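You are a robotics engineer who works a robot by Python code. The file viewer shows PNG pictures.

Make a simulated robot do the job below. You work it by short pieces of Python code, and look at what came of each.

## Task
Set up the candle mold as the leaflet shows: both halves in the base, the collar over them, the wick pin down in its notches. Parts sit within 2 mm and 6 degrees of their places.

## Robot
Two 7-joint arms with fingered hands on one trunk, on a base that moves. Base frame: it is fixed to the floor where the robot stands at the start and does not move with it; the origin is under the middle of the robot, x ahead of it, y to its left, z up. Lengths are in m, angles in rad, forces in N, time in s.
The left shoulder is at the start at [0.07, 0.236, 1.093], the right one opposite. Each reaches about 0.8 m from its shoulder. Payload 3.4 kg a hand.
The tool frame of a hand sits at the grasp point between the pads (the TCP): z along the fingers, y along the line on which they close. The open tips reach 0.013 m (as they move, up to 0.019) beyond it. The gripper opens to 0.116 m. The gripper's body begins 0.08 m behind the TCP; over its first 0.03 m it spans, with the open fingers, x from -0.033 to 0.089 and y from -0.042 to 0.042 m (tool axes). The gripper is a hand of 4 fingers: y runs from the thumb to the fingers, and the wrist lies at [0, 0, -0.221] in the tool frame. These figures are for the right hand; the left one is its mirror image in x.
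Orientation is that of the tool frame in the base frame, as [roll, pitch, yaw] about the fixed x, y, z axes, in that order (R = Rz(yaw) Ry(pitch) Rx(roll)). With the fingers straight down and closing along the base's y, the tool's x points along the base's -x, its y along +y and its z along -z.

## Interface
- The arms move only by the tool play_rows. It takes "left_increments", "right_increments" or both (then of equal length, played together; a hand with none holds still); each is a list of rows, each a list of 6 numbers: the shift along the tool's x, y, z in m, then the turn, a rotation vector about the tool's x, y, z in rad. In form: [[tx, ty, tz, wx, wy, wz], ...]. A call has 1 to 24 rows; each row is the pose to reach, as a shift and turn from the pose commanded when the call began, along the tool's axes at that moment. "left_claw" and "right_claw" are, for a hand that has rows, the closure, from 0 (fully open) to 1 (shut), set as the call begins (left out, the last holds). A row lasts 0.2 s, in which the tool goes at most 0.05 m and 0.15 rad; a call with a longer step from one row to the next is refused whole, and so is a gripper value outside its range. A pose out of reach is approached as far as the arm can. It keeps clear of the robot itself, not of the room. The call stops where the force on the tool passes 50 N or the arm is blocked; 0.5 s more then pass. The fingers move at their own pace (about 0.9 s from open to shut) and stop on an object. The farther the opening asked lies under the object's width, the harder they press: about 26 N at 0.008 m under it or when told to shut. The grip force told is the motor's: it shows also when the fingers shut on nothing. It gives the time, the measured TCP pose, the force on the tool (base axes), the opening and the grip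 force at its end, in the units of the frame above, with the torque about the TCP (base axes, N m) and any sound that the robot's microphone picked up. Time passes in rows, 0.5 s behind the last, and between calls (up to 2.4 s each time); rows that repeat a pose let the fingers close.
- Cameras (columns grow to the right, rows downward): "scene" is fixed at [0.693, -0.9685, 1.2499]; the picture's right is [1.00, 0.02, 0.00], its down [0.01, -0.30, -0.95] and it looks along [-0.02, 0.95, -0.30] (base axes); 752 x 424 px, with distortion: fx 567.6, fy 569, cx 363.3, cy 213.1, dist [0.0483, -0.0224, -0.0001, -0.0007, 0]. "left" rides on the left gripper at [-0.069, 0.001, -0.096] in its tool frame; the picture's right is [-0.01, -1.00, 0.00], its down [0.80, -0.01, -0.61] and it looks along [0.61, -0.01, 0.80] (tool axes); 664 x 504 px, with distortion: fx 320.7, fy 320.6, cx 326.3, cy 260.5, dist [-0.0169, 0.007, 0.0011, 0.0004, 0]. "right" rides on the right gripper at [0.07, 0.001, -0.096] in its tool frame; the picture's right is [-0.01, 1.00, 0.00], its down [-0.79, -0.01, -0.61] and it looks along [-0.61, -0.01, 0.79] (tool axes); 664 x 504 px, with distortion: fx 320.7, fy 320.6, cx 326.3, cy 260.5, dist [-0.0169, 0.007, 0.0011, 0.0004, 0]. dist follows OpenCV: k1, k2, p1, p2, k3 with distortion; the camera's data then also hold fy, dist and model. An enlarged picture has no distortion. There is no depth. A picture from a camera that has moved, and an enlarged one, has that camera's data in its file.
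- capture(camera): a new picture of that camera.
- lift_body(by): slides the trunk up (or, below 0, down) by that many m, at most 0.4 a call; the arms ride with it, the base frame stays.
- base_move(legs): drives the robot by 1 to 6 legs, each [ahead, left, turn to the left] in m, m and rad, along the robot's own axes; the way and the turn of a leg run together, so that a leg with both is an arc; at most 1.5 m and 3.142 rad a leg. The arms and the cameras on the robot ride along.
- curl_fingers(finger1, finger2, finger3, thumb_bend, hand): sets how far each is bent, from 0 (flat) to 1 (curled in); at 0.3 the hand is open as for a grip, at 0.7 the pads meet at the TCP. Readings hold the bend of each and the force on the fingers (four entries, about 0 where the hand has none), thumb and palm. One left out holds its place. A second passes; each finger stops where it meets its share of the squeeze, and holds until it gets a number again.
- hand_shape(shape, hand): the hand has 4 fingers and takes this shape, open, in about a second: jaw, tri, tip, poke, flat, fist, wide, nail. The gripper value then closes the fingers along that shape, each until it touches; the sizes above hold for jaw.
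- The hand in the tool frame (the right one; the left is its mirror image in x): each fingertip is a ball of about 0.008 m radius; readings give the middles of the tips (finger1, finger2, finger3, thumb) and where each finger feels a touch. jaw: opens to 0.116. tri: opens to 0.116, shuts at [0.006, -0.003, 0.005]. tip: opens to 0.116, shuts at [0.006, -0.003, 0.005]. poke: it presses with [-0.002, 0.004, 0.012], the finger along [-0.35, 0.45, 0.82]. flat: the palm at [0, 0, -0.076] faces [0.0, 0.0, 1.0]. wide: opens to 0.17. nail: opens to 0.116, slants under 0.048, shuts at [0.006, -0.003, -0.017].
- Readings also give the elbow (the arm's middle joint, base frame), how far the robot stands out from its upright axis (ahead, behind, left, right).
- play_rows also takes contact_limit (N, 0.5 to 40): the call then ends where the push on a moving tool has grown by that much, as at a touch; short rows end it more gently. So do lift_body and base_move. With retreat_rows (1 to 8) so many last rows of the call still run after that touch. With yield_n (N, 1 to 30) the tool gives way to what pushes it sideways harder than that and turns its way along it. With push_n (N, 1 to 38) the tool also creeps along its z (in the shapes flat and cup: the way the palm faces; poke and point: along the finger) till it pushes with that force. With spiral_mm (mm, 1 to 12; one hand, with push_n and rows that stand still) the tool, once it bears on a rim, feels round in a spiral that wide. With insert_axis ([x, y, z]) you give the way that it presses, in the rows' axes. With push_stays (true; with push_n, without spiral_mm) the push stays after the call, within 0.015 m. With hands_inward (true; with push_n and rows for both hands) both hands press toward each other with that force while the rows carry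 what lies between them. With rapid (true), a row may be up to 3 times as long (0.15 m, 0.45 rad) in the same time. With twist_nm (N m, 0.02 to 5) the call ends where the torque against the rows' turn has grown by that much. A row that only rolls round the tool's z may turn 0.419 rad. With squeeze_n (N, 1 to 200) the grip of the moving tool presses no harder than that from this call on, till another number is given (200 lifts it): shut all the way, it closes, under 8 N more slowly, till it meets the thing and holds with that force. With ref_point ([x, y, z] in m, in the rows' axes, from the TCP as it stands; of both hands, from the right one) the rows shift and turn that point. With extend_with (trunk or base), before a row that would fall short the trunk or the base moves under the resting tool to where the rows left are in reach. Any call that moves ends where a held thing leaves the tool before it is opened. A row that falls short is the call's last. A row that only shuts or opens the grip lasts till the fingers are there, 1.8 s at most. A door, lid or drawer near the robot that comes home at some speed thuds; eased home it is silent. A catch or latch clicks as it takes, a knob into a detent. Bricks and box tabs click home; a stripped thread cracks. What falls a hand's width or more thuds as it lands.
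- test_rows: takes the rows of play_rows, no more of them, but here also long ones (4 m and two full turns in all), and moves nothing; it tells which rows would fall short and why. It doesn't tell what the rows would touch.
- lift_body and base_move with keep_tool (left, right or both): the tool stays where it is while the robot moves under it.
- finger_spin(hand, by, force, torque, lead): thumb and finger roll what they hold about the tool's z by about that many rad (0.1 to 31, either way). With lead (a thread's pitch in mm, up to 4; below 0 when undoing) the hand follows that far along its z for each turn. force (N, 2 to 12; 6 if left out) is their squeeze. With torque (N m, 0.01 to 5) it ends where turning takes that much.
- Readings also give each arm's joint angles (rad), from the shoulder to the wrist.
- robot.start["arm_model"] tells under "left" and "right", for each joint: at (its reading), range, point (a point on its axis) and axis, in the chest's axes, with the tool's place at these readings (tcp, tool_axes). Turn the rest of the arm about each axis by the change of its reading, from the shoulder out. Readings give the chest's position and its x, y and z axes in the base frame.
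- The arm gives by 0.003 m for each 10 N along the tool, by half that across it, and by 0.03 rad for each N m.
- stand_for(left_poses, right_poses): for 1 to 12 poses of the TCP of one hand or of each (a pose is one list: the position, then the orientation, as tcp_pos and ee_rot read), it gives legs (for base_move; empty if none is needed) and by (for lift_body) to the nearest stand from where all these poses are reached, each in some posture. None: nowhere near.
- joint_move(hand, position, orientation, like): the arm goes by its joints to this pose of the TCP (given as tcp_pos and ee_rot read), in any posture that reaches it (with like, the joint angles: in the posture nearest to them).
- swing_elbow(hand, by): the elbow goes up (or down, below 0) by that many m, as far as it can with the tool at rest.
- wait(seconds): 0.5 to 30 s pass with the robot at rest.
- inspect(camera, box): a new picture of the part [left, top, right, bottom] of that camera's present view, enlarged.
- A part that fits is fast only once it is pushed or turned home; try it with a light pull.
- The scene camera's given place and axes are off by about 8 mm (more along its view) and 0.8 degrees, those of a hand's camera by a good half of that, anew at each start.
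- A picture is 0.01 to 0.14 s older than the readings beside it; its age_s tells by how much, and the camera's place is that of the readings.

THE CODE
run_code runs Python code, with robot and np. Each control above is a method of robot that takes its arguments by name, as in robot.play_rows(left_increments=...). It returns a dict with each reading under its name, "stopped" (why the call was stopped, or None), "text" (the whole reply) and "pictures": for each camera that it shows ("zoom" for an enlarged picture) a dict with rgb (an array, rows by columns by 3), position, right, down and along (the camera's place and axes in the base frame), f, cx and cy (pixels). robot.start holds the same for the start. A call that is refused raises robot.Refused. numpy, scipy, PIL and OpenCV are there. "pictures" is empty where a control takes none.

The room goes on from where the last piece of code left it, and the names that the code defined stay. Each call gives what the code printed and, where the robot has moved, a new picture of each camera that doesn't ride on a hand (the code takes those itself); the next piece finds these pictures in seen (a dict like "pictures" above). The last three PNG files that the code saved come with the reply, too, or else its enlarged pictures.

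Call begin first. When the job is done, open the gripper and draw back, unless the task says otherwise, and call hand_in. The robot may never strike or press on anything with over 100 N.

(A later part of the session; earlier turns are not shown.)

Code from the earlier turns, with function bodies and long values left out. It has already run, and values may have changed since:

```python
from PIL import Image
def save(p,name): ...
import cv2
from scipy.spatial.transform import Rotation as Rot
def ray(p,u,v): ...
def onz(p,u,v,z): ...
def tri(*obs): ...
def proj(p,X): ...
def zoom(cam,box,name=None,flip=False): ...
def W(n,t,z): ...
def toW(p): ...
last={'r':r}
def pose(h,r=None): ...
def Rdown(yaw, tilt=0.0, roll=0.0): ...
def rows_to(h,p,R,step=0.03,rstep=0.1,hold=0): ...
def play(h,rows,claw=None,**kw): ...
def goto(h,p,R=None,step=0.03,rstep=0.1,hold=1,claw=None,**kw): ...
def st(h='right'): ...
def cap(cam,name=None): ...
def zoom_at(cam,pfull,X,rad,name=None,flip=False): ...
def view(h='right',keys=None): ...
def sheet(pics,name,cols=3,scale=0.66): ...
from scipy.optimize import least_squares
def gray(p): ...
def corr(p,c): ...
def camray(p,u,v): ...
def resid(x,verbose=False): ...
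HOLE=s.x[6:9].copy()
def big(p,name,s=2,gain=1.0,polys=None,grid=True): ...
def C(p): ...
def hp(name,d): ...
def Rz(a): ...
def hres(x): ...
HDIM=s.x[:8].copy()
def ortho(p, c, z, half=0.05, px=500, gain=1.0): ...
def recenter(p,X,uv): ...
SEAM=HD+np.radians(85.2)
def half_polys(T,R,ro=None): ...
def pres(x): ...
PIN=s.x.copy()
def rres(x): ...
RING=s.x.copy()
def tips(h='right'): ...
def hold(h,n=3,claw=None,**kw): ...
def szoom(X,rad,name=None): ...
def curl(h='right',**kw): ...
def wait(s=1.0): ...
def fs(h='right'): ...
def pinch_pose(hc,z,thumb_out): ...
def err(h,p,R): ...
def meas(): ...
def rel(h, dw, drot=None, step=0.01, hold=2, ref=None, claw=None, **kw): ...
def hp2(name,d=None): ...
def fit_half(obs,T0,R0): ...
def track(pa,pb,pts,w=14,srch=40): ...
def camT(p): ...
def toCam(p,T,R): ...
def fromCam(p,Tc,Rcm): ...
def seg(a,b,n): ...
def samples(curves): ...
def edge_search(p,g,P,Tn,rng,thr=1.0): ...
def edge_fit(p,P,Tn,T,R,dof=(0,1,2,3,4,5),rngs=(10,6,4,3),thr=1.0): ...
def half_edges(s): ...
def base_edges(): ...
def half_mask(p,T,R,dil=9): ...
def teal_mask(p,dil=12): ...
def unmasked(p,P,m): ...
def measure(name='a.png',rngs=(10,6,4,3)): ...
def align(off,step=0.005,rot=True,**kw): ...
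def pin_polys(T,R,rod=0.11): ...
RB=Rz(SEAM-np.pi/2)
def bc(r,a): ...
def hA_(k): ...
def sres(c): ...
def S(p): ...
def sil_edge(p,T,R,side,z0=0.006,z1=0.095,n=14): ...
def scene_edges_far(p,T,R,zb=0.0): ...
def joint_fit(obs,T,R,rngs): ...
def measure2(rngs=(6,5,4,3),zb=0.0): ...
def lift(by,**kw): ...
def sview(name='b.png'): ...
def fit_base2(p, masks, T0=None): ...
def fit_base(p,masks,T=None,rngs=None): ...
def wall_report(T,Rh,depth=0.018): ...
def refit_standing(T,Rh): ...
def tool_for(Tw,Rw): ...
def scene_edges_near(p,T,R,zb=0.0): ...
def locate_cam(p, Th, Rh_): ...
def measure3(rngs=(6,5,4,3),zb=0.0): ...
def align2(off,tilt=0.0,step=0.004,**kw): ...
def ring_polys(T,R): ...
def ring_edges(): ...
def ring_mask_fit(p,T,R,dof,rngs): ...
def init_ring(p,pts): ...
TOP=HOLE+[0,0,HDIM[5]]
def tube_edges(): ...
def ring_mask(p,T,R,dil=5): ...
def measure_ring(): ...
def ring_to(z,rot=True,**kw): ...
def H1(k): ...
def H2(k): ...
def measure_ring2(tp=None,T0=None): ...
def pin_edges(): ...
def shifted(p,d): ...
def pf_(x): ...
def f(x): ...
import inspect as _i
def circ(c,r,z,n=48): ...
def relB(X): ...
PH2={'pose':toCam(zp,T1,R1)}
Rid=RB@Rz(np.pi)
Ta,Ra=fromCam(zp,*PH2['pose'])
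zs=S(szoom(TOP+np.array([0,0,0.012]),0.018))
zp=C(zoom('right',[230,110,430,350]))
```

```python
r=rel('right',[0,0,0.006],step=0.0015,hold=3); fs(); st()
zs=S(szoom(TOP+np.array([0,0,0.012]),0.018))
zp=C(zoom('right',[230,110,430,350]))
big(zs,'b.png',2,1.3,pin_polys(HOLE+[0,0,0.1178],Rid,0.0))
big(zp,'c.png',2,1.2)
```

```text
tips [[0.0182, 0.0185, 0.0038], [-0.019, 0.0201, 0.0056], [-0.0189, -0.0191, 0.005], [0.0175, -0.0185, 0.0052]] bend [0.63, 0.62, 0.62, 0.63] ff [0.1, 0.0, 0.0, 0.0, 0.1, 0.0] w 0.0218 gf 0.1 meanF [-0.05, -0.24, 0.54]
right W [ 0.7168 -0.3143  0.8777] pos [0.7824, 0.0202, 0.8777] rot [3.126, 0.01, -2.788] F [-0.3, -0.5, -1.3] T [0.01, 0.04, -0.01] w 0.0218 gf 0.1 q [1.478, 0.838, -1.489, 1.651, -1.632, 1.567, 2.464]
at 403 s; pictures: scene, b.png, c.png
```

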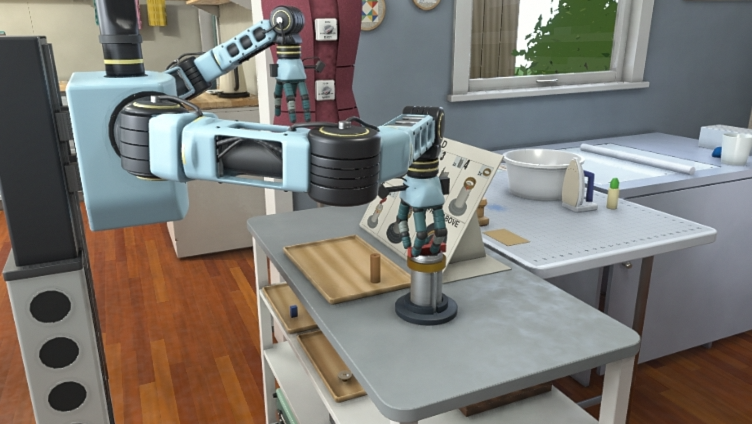

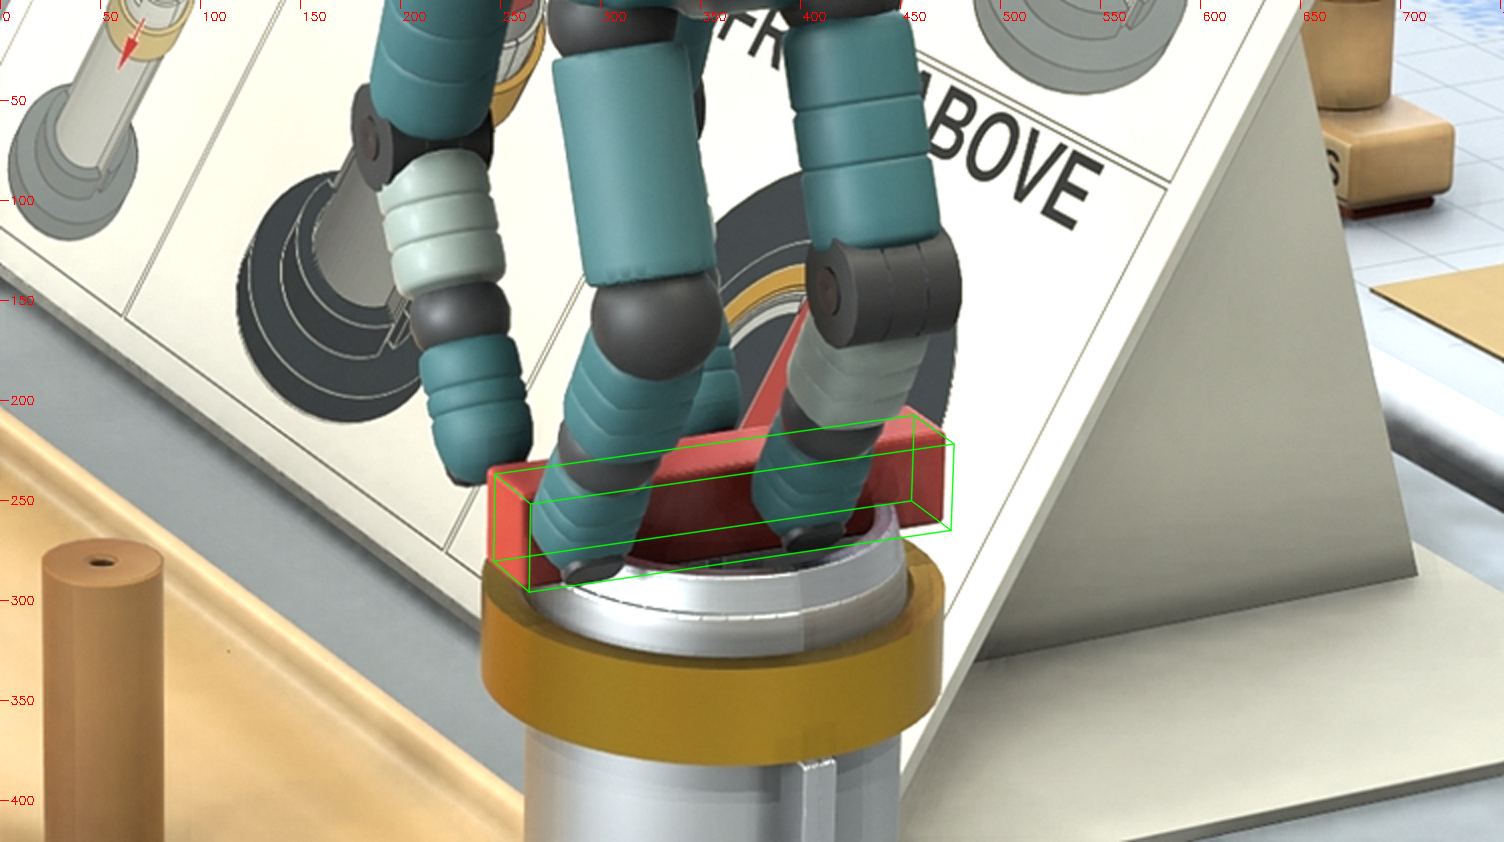

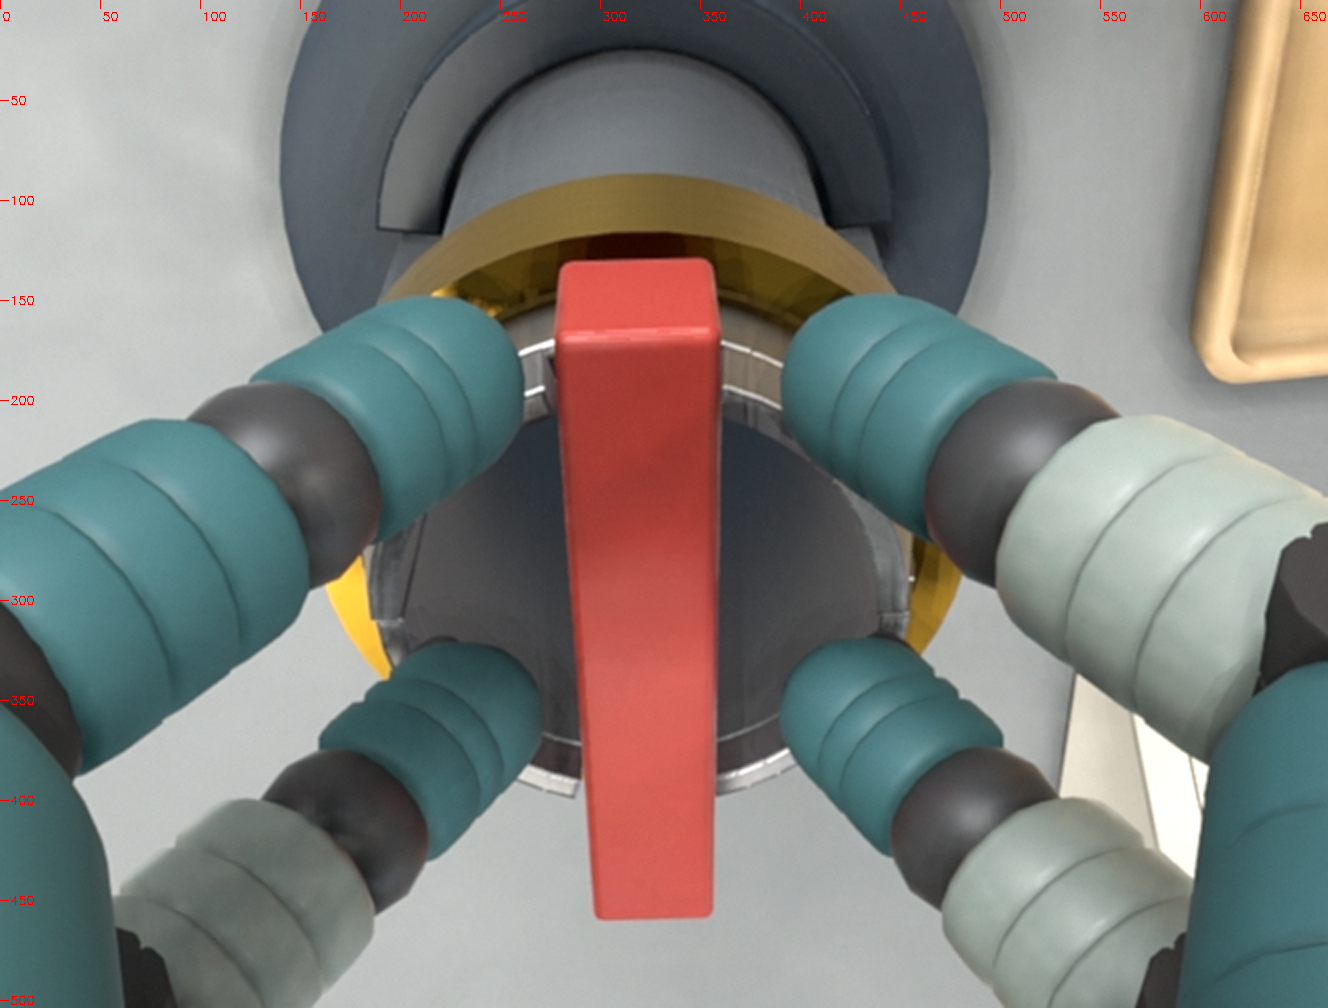

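```python
r=rel('right',[0,0,0.03],step=0.005,hold=1); fs()
r=rel('right',[0,0,0.035],step=0.01,hold=3,claw=0.3); fs(); st()
zs=S(szoom(TOP+np.array([0,0,-0.02]),0.018))
pf=C(cap('right'))
zp=C(zoom_at('right',pf,TOP+np.array([0,0,-0.02]),0.06))
big(zs,'a.png',2,1.3)
big(zp,'b.png',2,1.2)
zs3=S(szoom(HOLE+np.array([0,0,0.05]),0.085))
big(zs3,'c.png',2,1.3)
```

```text
tips [[0.0182, 0.0185, 0.0038], [-0.019, 0.0201, 0.0056], [-0.0189, -0.0191, 0.005], [0.0175, -0.0185, 0.0052]] bend [0.63, 0.62, 0.62, 0.62] ff [0.1, 0.0, 0.0, 0.0, 0.0, 0.1] w 0.0219 gf 0.0 meanF None
tips [[0.019, 0.0483, 0.0048], [-0.0196, 0.0488, 0.0053], [-0.0186, -0.0491, 0.0056], [0.0179, -0.0487, 0.0043]] bend [0.42, 0.42, 0.42, 0.42] ff [0.1, 0.0, 0.1, 0.1, 0.0, 0.1] w 0.081 gf 0.0 meanF [-0.14, 0.01, 0.37]
right W [ 0.7133 -0.3164  0.9428] pos [0.7801, 0.0168, 0.9428] rot [3.126, 0.01, -2.788] F [0.4, 0.1, -0.7] T [0.03, -0.02, -0.02] w 0.081 gf 0.0 q [1.576, 0.833, -1.421, 1.646, -1.555, 1.702, 2.468]
at 406 s; pictures: scene, a.png, b.png, c.png
```

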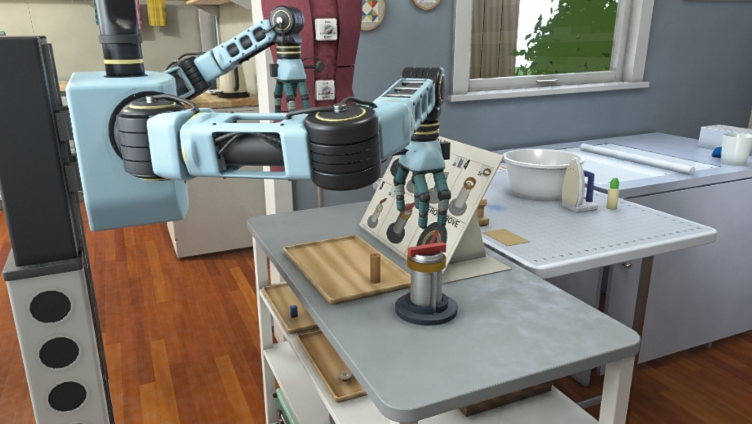

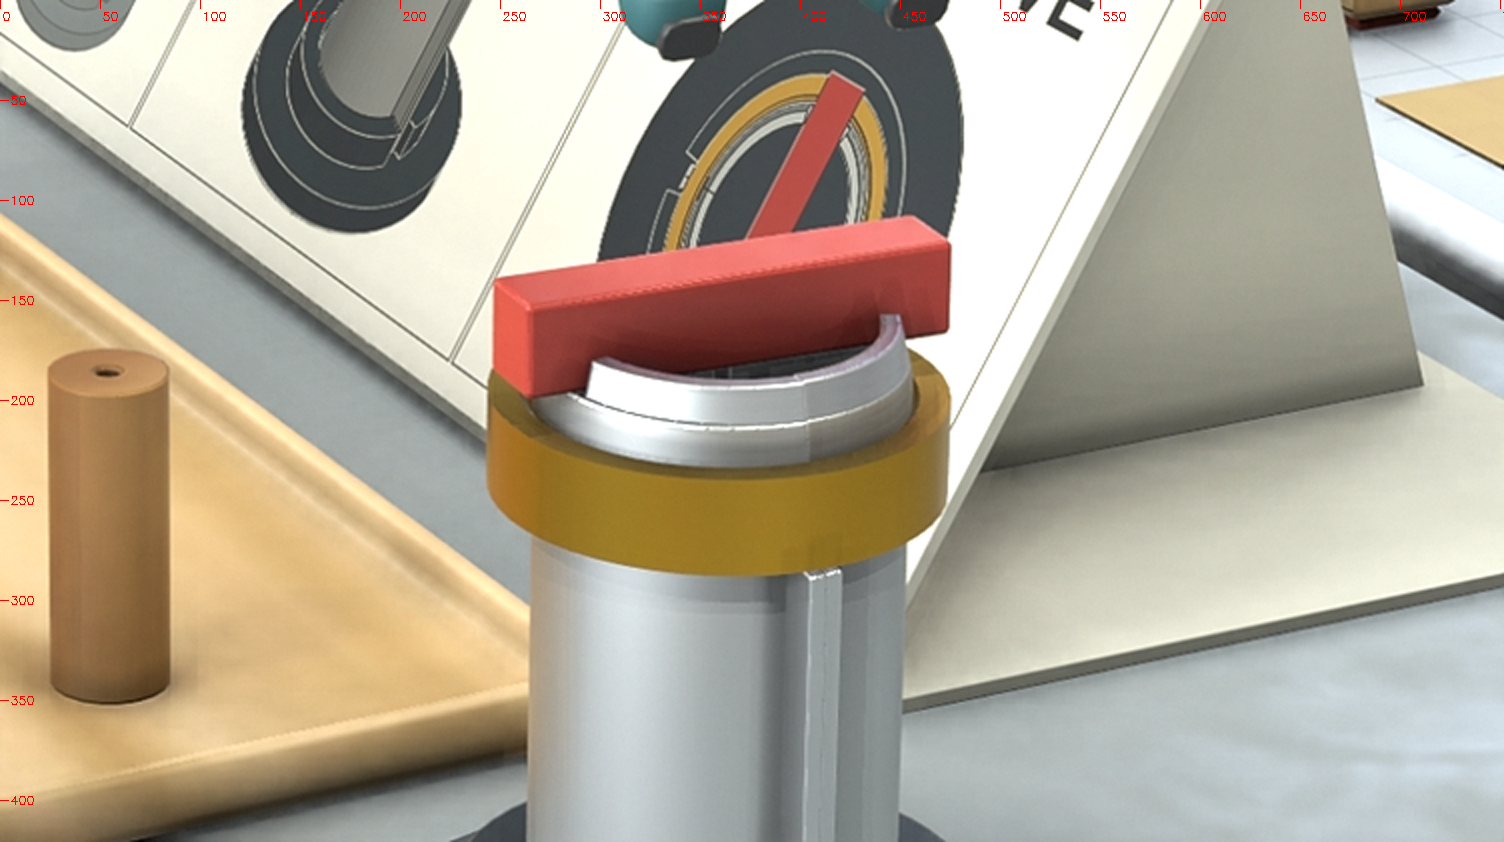

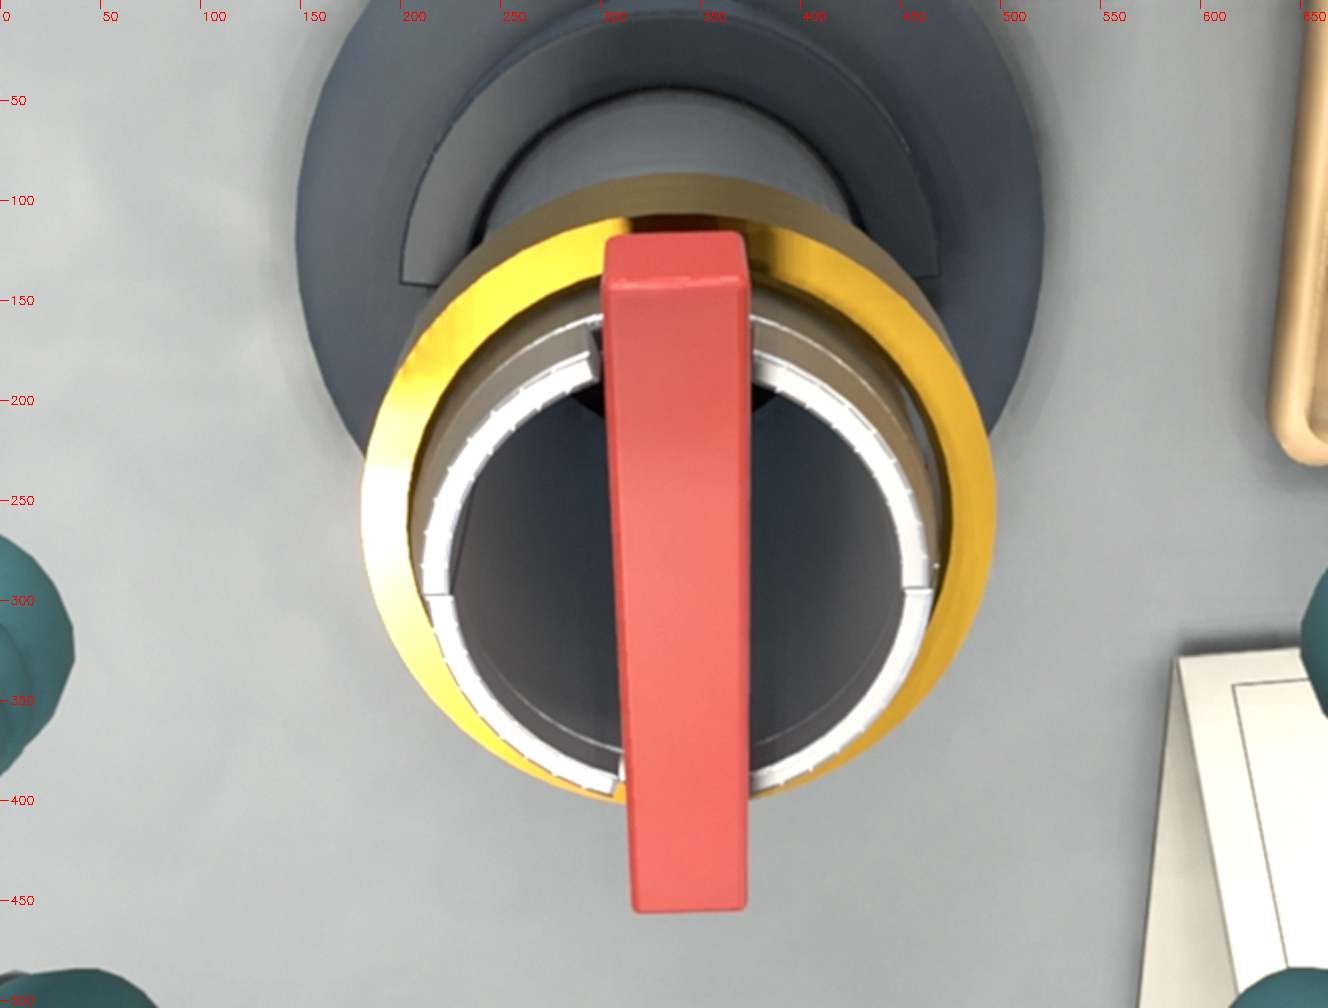

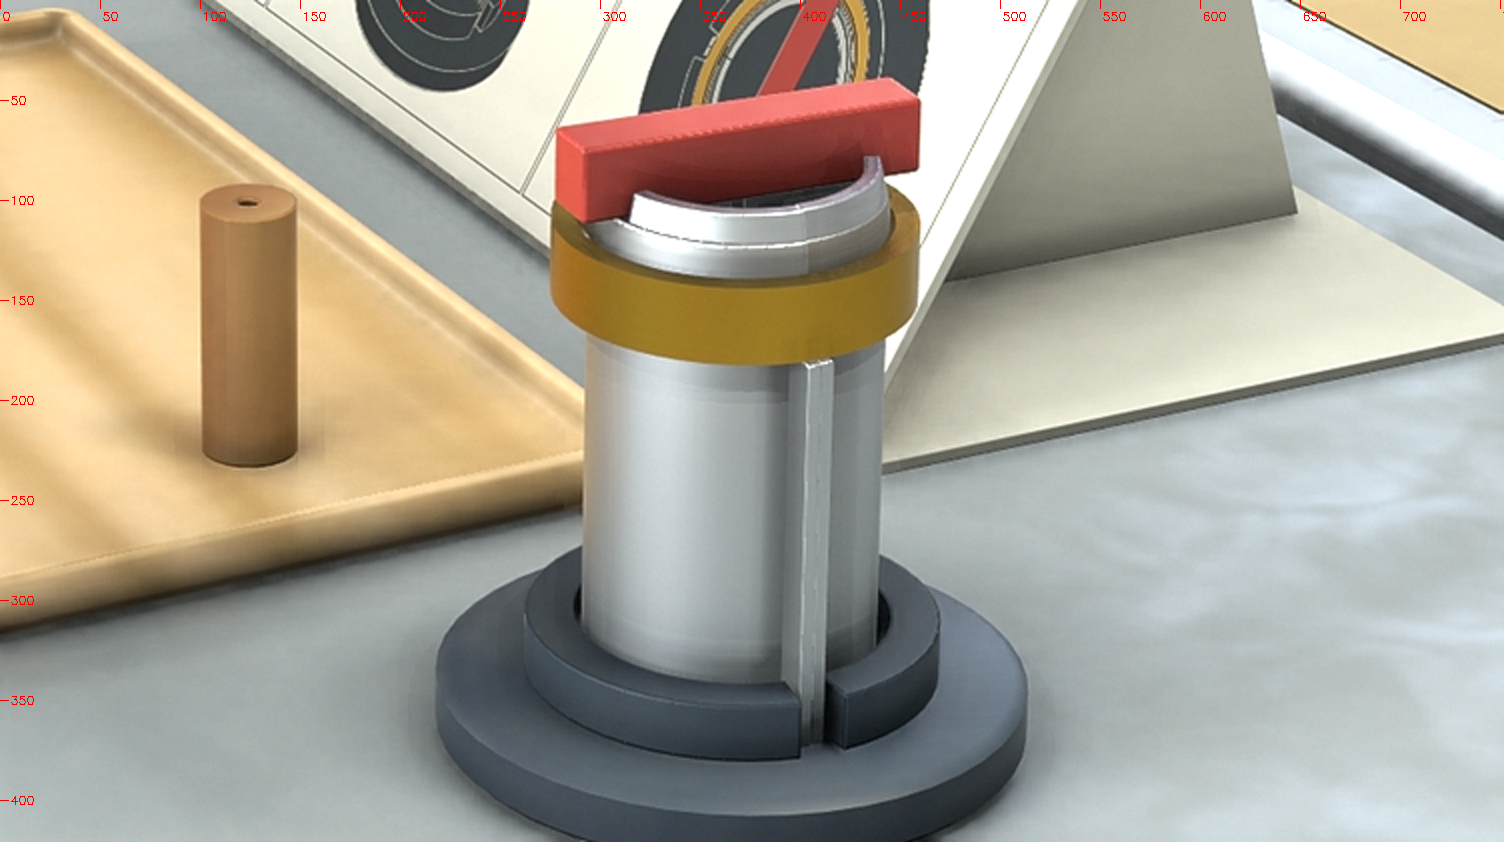

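```python
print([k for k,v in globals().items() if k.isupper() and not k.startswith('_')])
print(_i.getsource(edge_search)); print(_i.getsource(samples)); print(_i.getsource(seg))
Rv=Rot.from_rotvec(RB@np.radians([0,16,0])).as_matrix()@Rdown(SEAM-np.pi/2)
camoff=np.array([0.07,0.001,-0.096])
cpos=HOLE+np.array([0,0,0.305])
pv=cpos-Rv@camoff
print(toW(pv), Rv)
t=robot.test_rows(right_increments=rows_to('right',pv,Rv,0.02,0.06,1)[:24]); print(t['text'][:400])
```

```text
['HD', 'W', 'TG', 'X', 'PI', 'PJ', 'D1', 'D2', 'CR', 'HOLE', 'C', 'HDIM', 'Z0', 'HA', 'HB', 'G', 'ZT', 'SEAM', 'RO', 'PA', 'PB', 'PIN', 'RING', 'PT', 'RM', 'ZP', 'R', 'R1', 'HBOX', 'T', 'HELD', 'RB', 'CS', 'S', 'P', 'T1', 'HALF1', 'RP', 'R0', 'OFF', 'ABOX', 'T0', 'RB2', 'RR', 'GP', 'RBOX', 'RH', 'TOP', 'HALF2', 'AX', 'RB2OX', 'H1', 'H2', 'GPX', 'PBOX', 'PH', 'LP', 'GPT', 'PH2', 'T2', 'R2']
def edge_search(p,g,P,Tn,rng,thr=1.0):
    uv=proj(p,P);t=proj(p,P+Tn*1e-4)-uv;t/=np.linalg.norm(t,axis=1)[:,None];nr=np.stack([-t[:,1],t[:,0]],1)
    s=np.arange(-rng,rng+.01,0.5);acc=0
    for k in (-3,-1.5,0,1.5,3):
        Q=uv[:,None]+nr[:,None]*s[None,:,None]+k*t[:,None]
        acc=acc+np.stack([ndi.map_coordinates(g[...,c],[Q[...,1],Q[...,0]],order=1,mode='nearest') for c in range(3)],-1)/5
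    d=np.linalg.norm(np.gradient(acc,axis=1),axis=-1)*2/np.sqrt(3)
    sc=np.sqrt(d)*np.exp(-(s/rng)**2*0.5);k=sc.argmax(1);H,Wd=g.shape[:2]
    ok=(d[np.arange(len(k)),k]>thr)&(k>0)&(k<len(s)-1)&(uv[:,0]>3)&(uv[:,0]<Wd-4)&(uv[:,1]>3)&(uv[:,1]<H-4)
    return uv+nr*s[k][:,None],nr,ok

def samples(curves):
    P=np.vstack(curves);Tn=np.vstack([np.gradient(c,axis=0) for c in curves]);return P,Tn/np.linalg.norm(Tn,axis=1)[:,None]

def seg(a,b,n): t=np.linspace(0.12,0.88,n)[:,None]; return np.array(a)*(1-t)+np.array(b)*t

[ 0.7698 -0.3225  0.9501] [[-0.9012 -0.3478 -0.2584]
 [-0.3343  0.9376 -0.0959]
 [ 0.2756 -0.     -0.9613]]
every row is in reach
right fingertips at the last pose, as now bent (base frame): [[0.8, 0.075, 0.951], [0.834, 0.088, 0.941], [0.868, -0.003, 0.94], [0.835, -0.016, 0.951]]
at 406 s; pictures: scene
```

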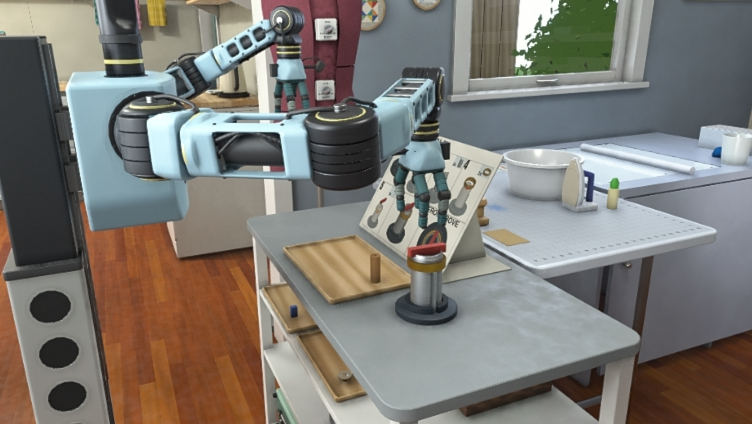

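```python
r=goto('right',pv,Rv,step=0.012,rstep=0.05,hold=3,contact_limit=5); st()
pf=C(cap('right'))
ztop=C(zoom_at('right',pf,TOP,0.042))
print(relB(ztop['position']), ztop['f'])
big(ztop,'a.png',2,1.2)
print(RING, HDIM)
```

```text
right W [ 0.7719 -0.3211  0.9505] pos [0.8352, 0.0374, 0.9505] rot [-3.141, -0.28, -2.784] F [-0.4, 0.5, -1.4] T [-0.02, -0.01, 0.02] w 0.0816 gf 0.1 q [1.623, 0.394, -1.47, 0.78, -1.492, 1.934, 2.068]
[  3.79   1.34 310.26] 1108.7
[0.5437 0.3014 0.7628 0.0364 0.0314 0.7467 0.0308] [0.0251 0.0278 0.0376 0.0022 0.0803 0.1082 0.0161 0.0055]
at 409 s; pictures: scene, a.png
```

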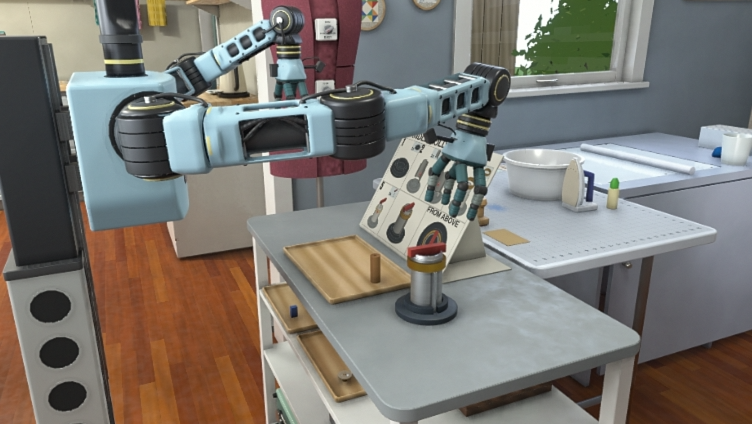

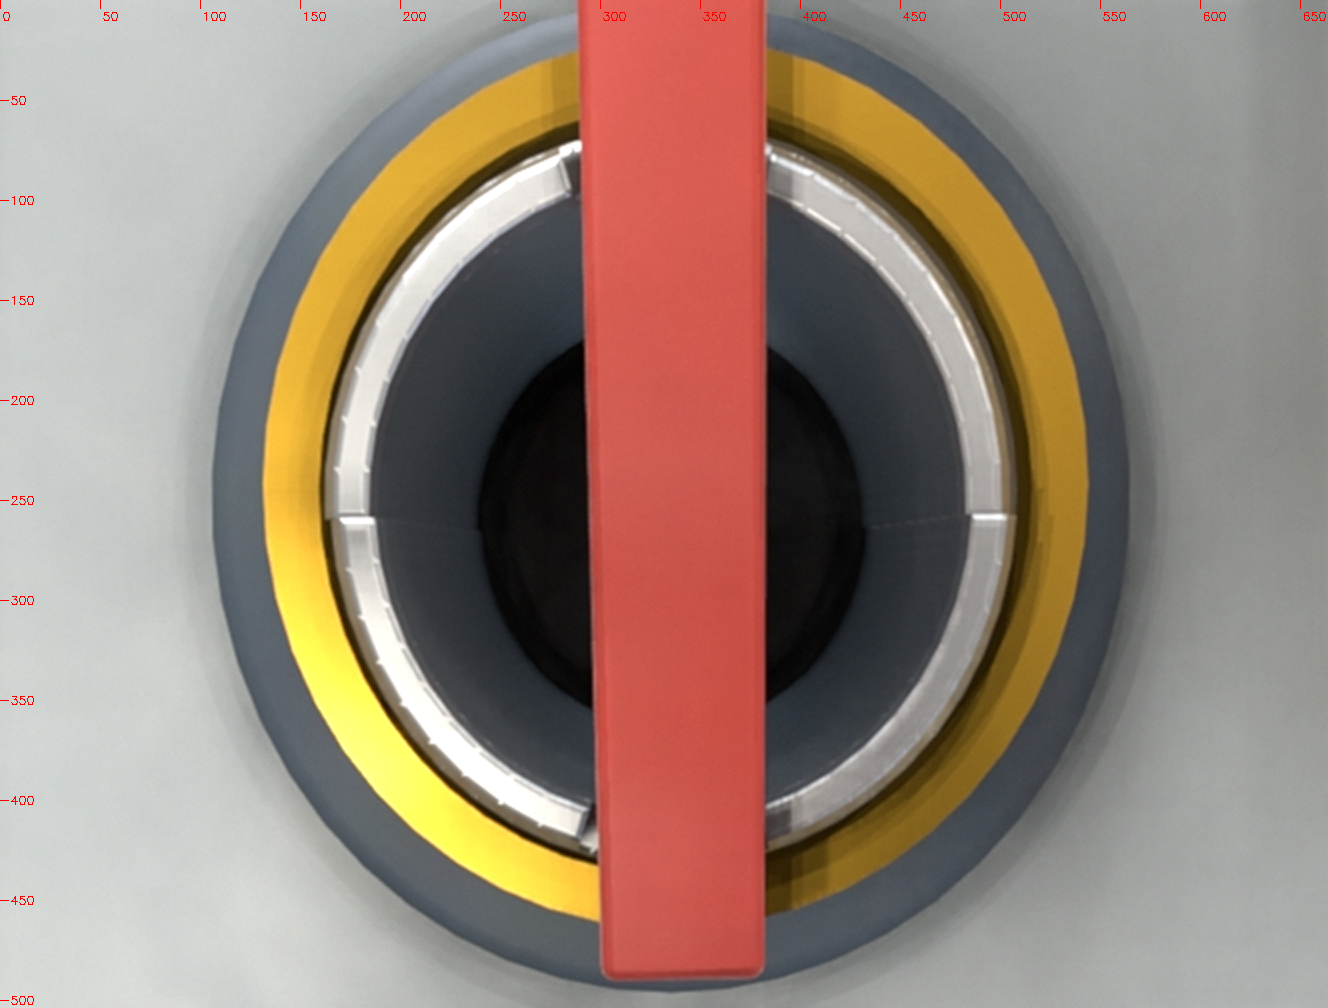

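```python
ztop=C(zoom_at('right',pf,TOP,0.048))
def circ_fit(p,c0,r0,z,angs,rngs=(8,5,3),fixr=False):
    g=cv2.GaussianBlur(np.asarray(p['rgb']).astype(np.float32),(0,0),1.0)
    a=np.radians(angs); U=np.c_[np.cos(a),np.sin(a),0*a]@RB.T; Tn=np.c_[-np.sin(a),np.cos(a),0*a]@RB.T
    x=np.r_[c0,r0]*1e-3
    mk=lambda x: HOLE+RB@np.array([x[0],x[1],z*1e-3])+U*(r0*1e-3 if fixr else x[2])
    for rng in rngs:
        q,nr,ok=edge_search(p,g,mk(x),Tn,rng)
        s=least_squares(lambda x: np.sum((proj(p,mk(x))-q)*nr,1)[ok],x,x_scale=1e-3,loss='cauchy'); x=s.x
    aa=np.linspace(a.min(),a.max(),80); P=HOLE+(np.c_[x[0]+x[2]*np.cos(aa),x[1]+x[2]*np.sin(aa),0*aa+z*1e-3])@RB.T
    return np.round(x*1000,2),round(float(np.median(np.abs(s.fun))),2),P
A=np.r_[np.arange(25,156,3),np.arange(205,336,3)]
for uv in [(106,252),(564,252)]: pass
res={}
for nm,r0,z,an in [('base',60.5,0,A),('collar',36.4,96.5,A),('near',25.1,108.2,np.r_[np.arange(95,156,2),np.arange(205,266,2)]),('far',25.1,108.2,np.r_[np.arange(25,86,2),np.arange(275,336,2)]-0)]:
    res[nm]=circ_fit(ztop,[0,0.5],r0,z,an,fixr=nm in('near','far')); print(nm,res[nm][:2])
a_,b_=PIN[6]/2,PIN[7]/2
Pt,Tt_=samples([seg([a_,b_,0],[-a_,b_,0],20),seg([a_,-b_,0],[-a_,-b_,0],20),seg([a_,b_,0],[a_,-b_,0],12),seg([-a_,b_,0],[-a_,-b_,0],12)])
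Tf,Rf,q=edge_fit(ztop,Pt,Tt_,HOLE+RB@np.array([-0.001,0.001,0.1178]),Rid,dof=(0,1,5),rngs=(10,6,4,3))
print('bar',relB(Tf),q,np.degrees(Rot.from_matrix(Rid.T@Rf).as_rotvec()))
big(ztop,'a.png',2,1.2,[v[2] for v in res.values()]+pin_polys(Tf,Rf,0)[:1])
```

```text
base (array([ 0.32, -0.47, 59.45]), 0.01)
collar (array([-0.34,  0.52, 36.69]), 0.01)
near (array([ 0.07, -0.02, 25.1 ]), 0.08)
far (array([-0.02,  0.43, 25.1 ]), 0.01)
bar [ -0.59   0.84 117.8 ] (0.96, 62, 64) [0.     0.     0.7539]
at 409 s; pictures: a.png
```

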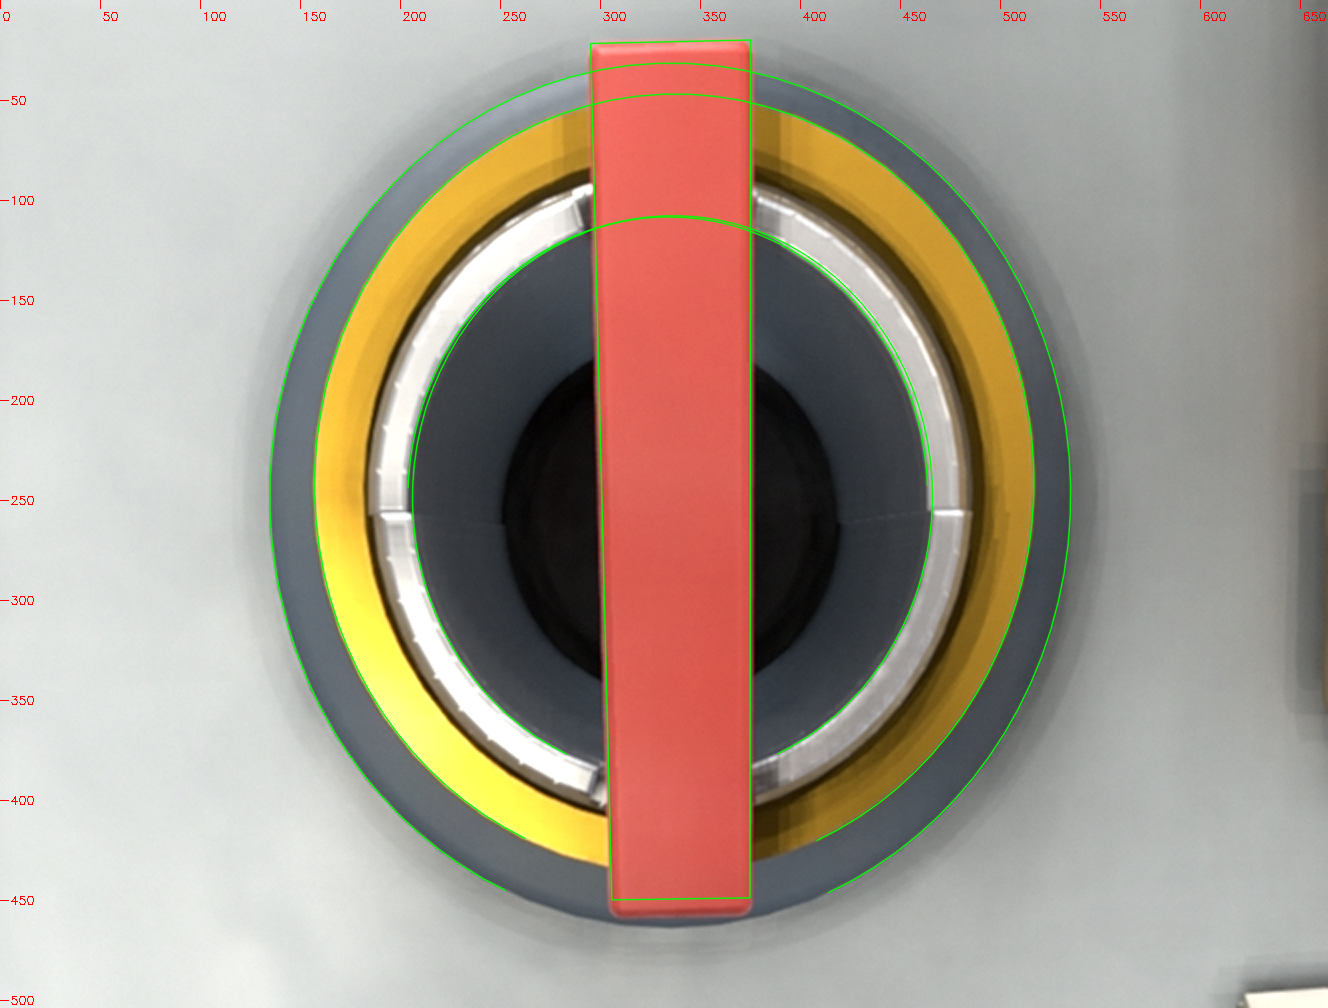

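```python
Tf,Rf,q=edge_fit(ztop,Pt,Tt_,HOLE+RB@np.array([0,0.001,0.1205]),Rid,dof=(0,1,2,5),rngs=(8,5,4,3))
print('bar',relB(Tf),q,np.degrees(Rot.from_matrix(Rid.T@Rf).as_rotvec()))
for uv in [(335,21),(339,458.5)]: print([relB(onz(ztop,*uv,HOLE[2]+z)) for z in (0.117,0.1205)])
for uv in [(295,30),(375.5,30),(304.5,450),(376,450)]: print([relB(onz(ztop,*uv,HOLE[2]+z)) for z in (0.117,0.1205)])
big(ztop,'a.png',2,1.2,pin_polys(Tf,Rf,0)[:1])
zs3=S(szoom(HOLE+np.array([0,0,0.045]),0.09))
big(zs3,'b.png',2,1.3,[circ(HOLE,0.0595,0,90),circ(HOLE,0.0595,-0.012,90),circ(HOLE,0.0367,0.0965),circ(HOLE,0.0367,0.0803)]+pin_polys(HOLE+[0,0,0.1183],Rid,0))
```

```text
bar [  0.39   0.84 122.75] (0.27, 64, 64) [0.     0.     0.7266]
[array([-36.88,   0.4 , 117.  ]), array([-36.14,   0.42, 120.5 ])]
[array([ 37.64,   1.14, 117.  ]), array([ 37.03,   1.14, 120.5 ])]
[array([-35.59,  -6.46, 117.  ]), array([-34.88,  -6.32, 120.5 ])]
[array([-35.52,   7.34, 117.  ]), array([-34.8 ,   7.24, 120.5 ])]
[array([ 35.95,  -5.7 , 117.  ]), array([ 35.37,  -5.58, 120.5 ])]
[array([ 35.97,   8.47, 117.  ]), array([ 35.39,   8.34, 120.5 ])]
at 409 s; pictures: a.png, b.png
```

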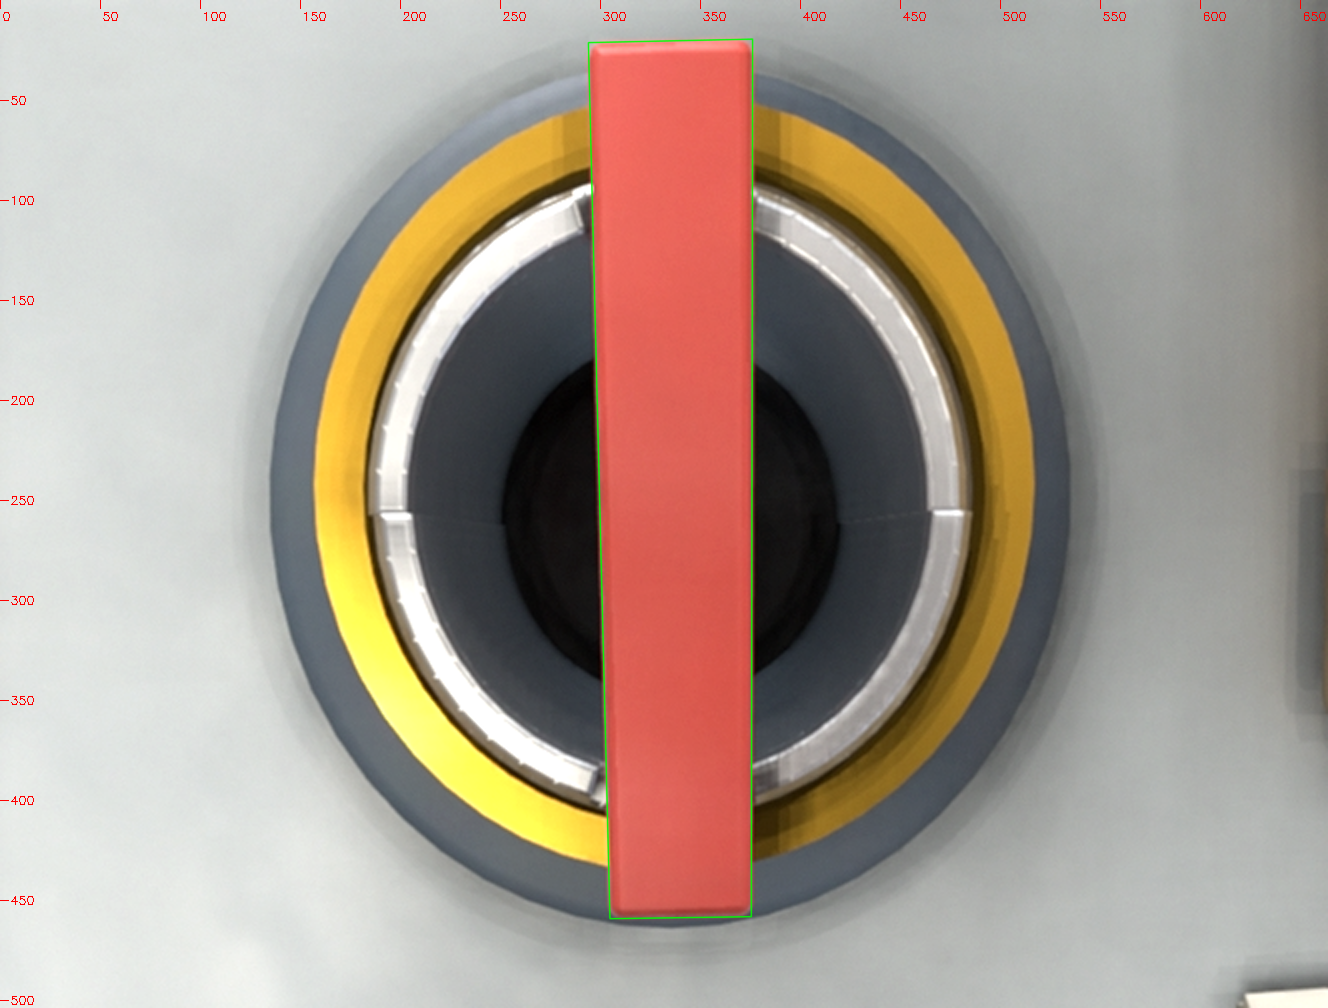

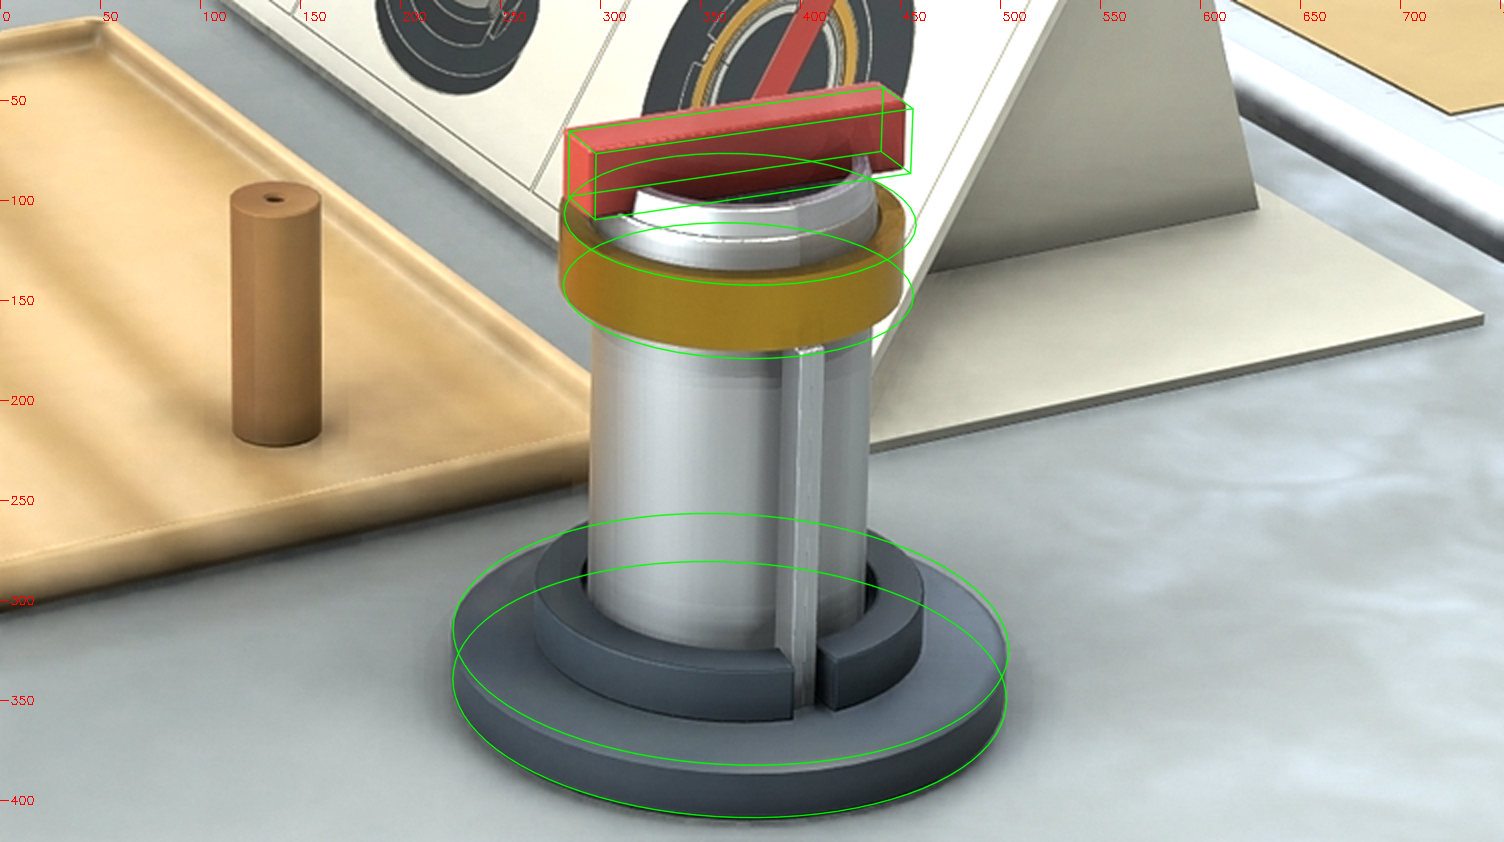

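```python
zs=S(szoom(TOP+np.array([0,0,0.0]),0.018))
im=np.asarray(zs['rgb']).astype('uint8')
c=proj(zs,TOP)[0].astype(int); print(c)
cr=im[c[1]-75:c[1]+75,c[0]-130:c[0]+130]
Image.fromarray(cv2.resize(np.clip(cr*1.3,0,255).astype('uint8'),None,fx=6,fy=6,interpolation=cv2.INTER_CUBIC)).save('a.png')
# oblique hand view from the robot's side
Rv2=Rdown(SEAM-np.pi/2)
pv2=HOLE+RB@np.array([-0.05,0,0.20])
r=goto('right',pv2,Rv2,step=0.015,rstep=0.05,hold=1,contact_limit=6)
pv3=HOLE+RB@np.array([-0.085,0,0.135])
r=goto('right',HOLE+RB@np.array([-0.09,0,0.19]),Rv2,step=0.015,rstep=0.05,hold=1,contact_limit=6); st()
pf=C(cap('right')); big(pf,'b.png',2,1.2)
```

```text
[361 221]
right W [ 0.6406 -0.3107  0.948 ] pos [0.7119, -0.009, 0.948] rot [3.14, 0.007, -2.787] F [-0.2, 0.1, 0.5] T [0.02, -0.02, 0.01] w 0.0816 gf 0.2 q [1.562, 0.984, -1.382, 1.981, -1.51, 1.735, 2.655]
at 416 s; pictures: scene, a.png, b.png
```

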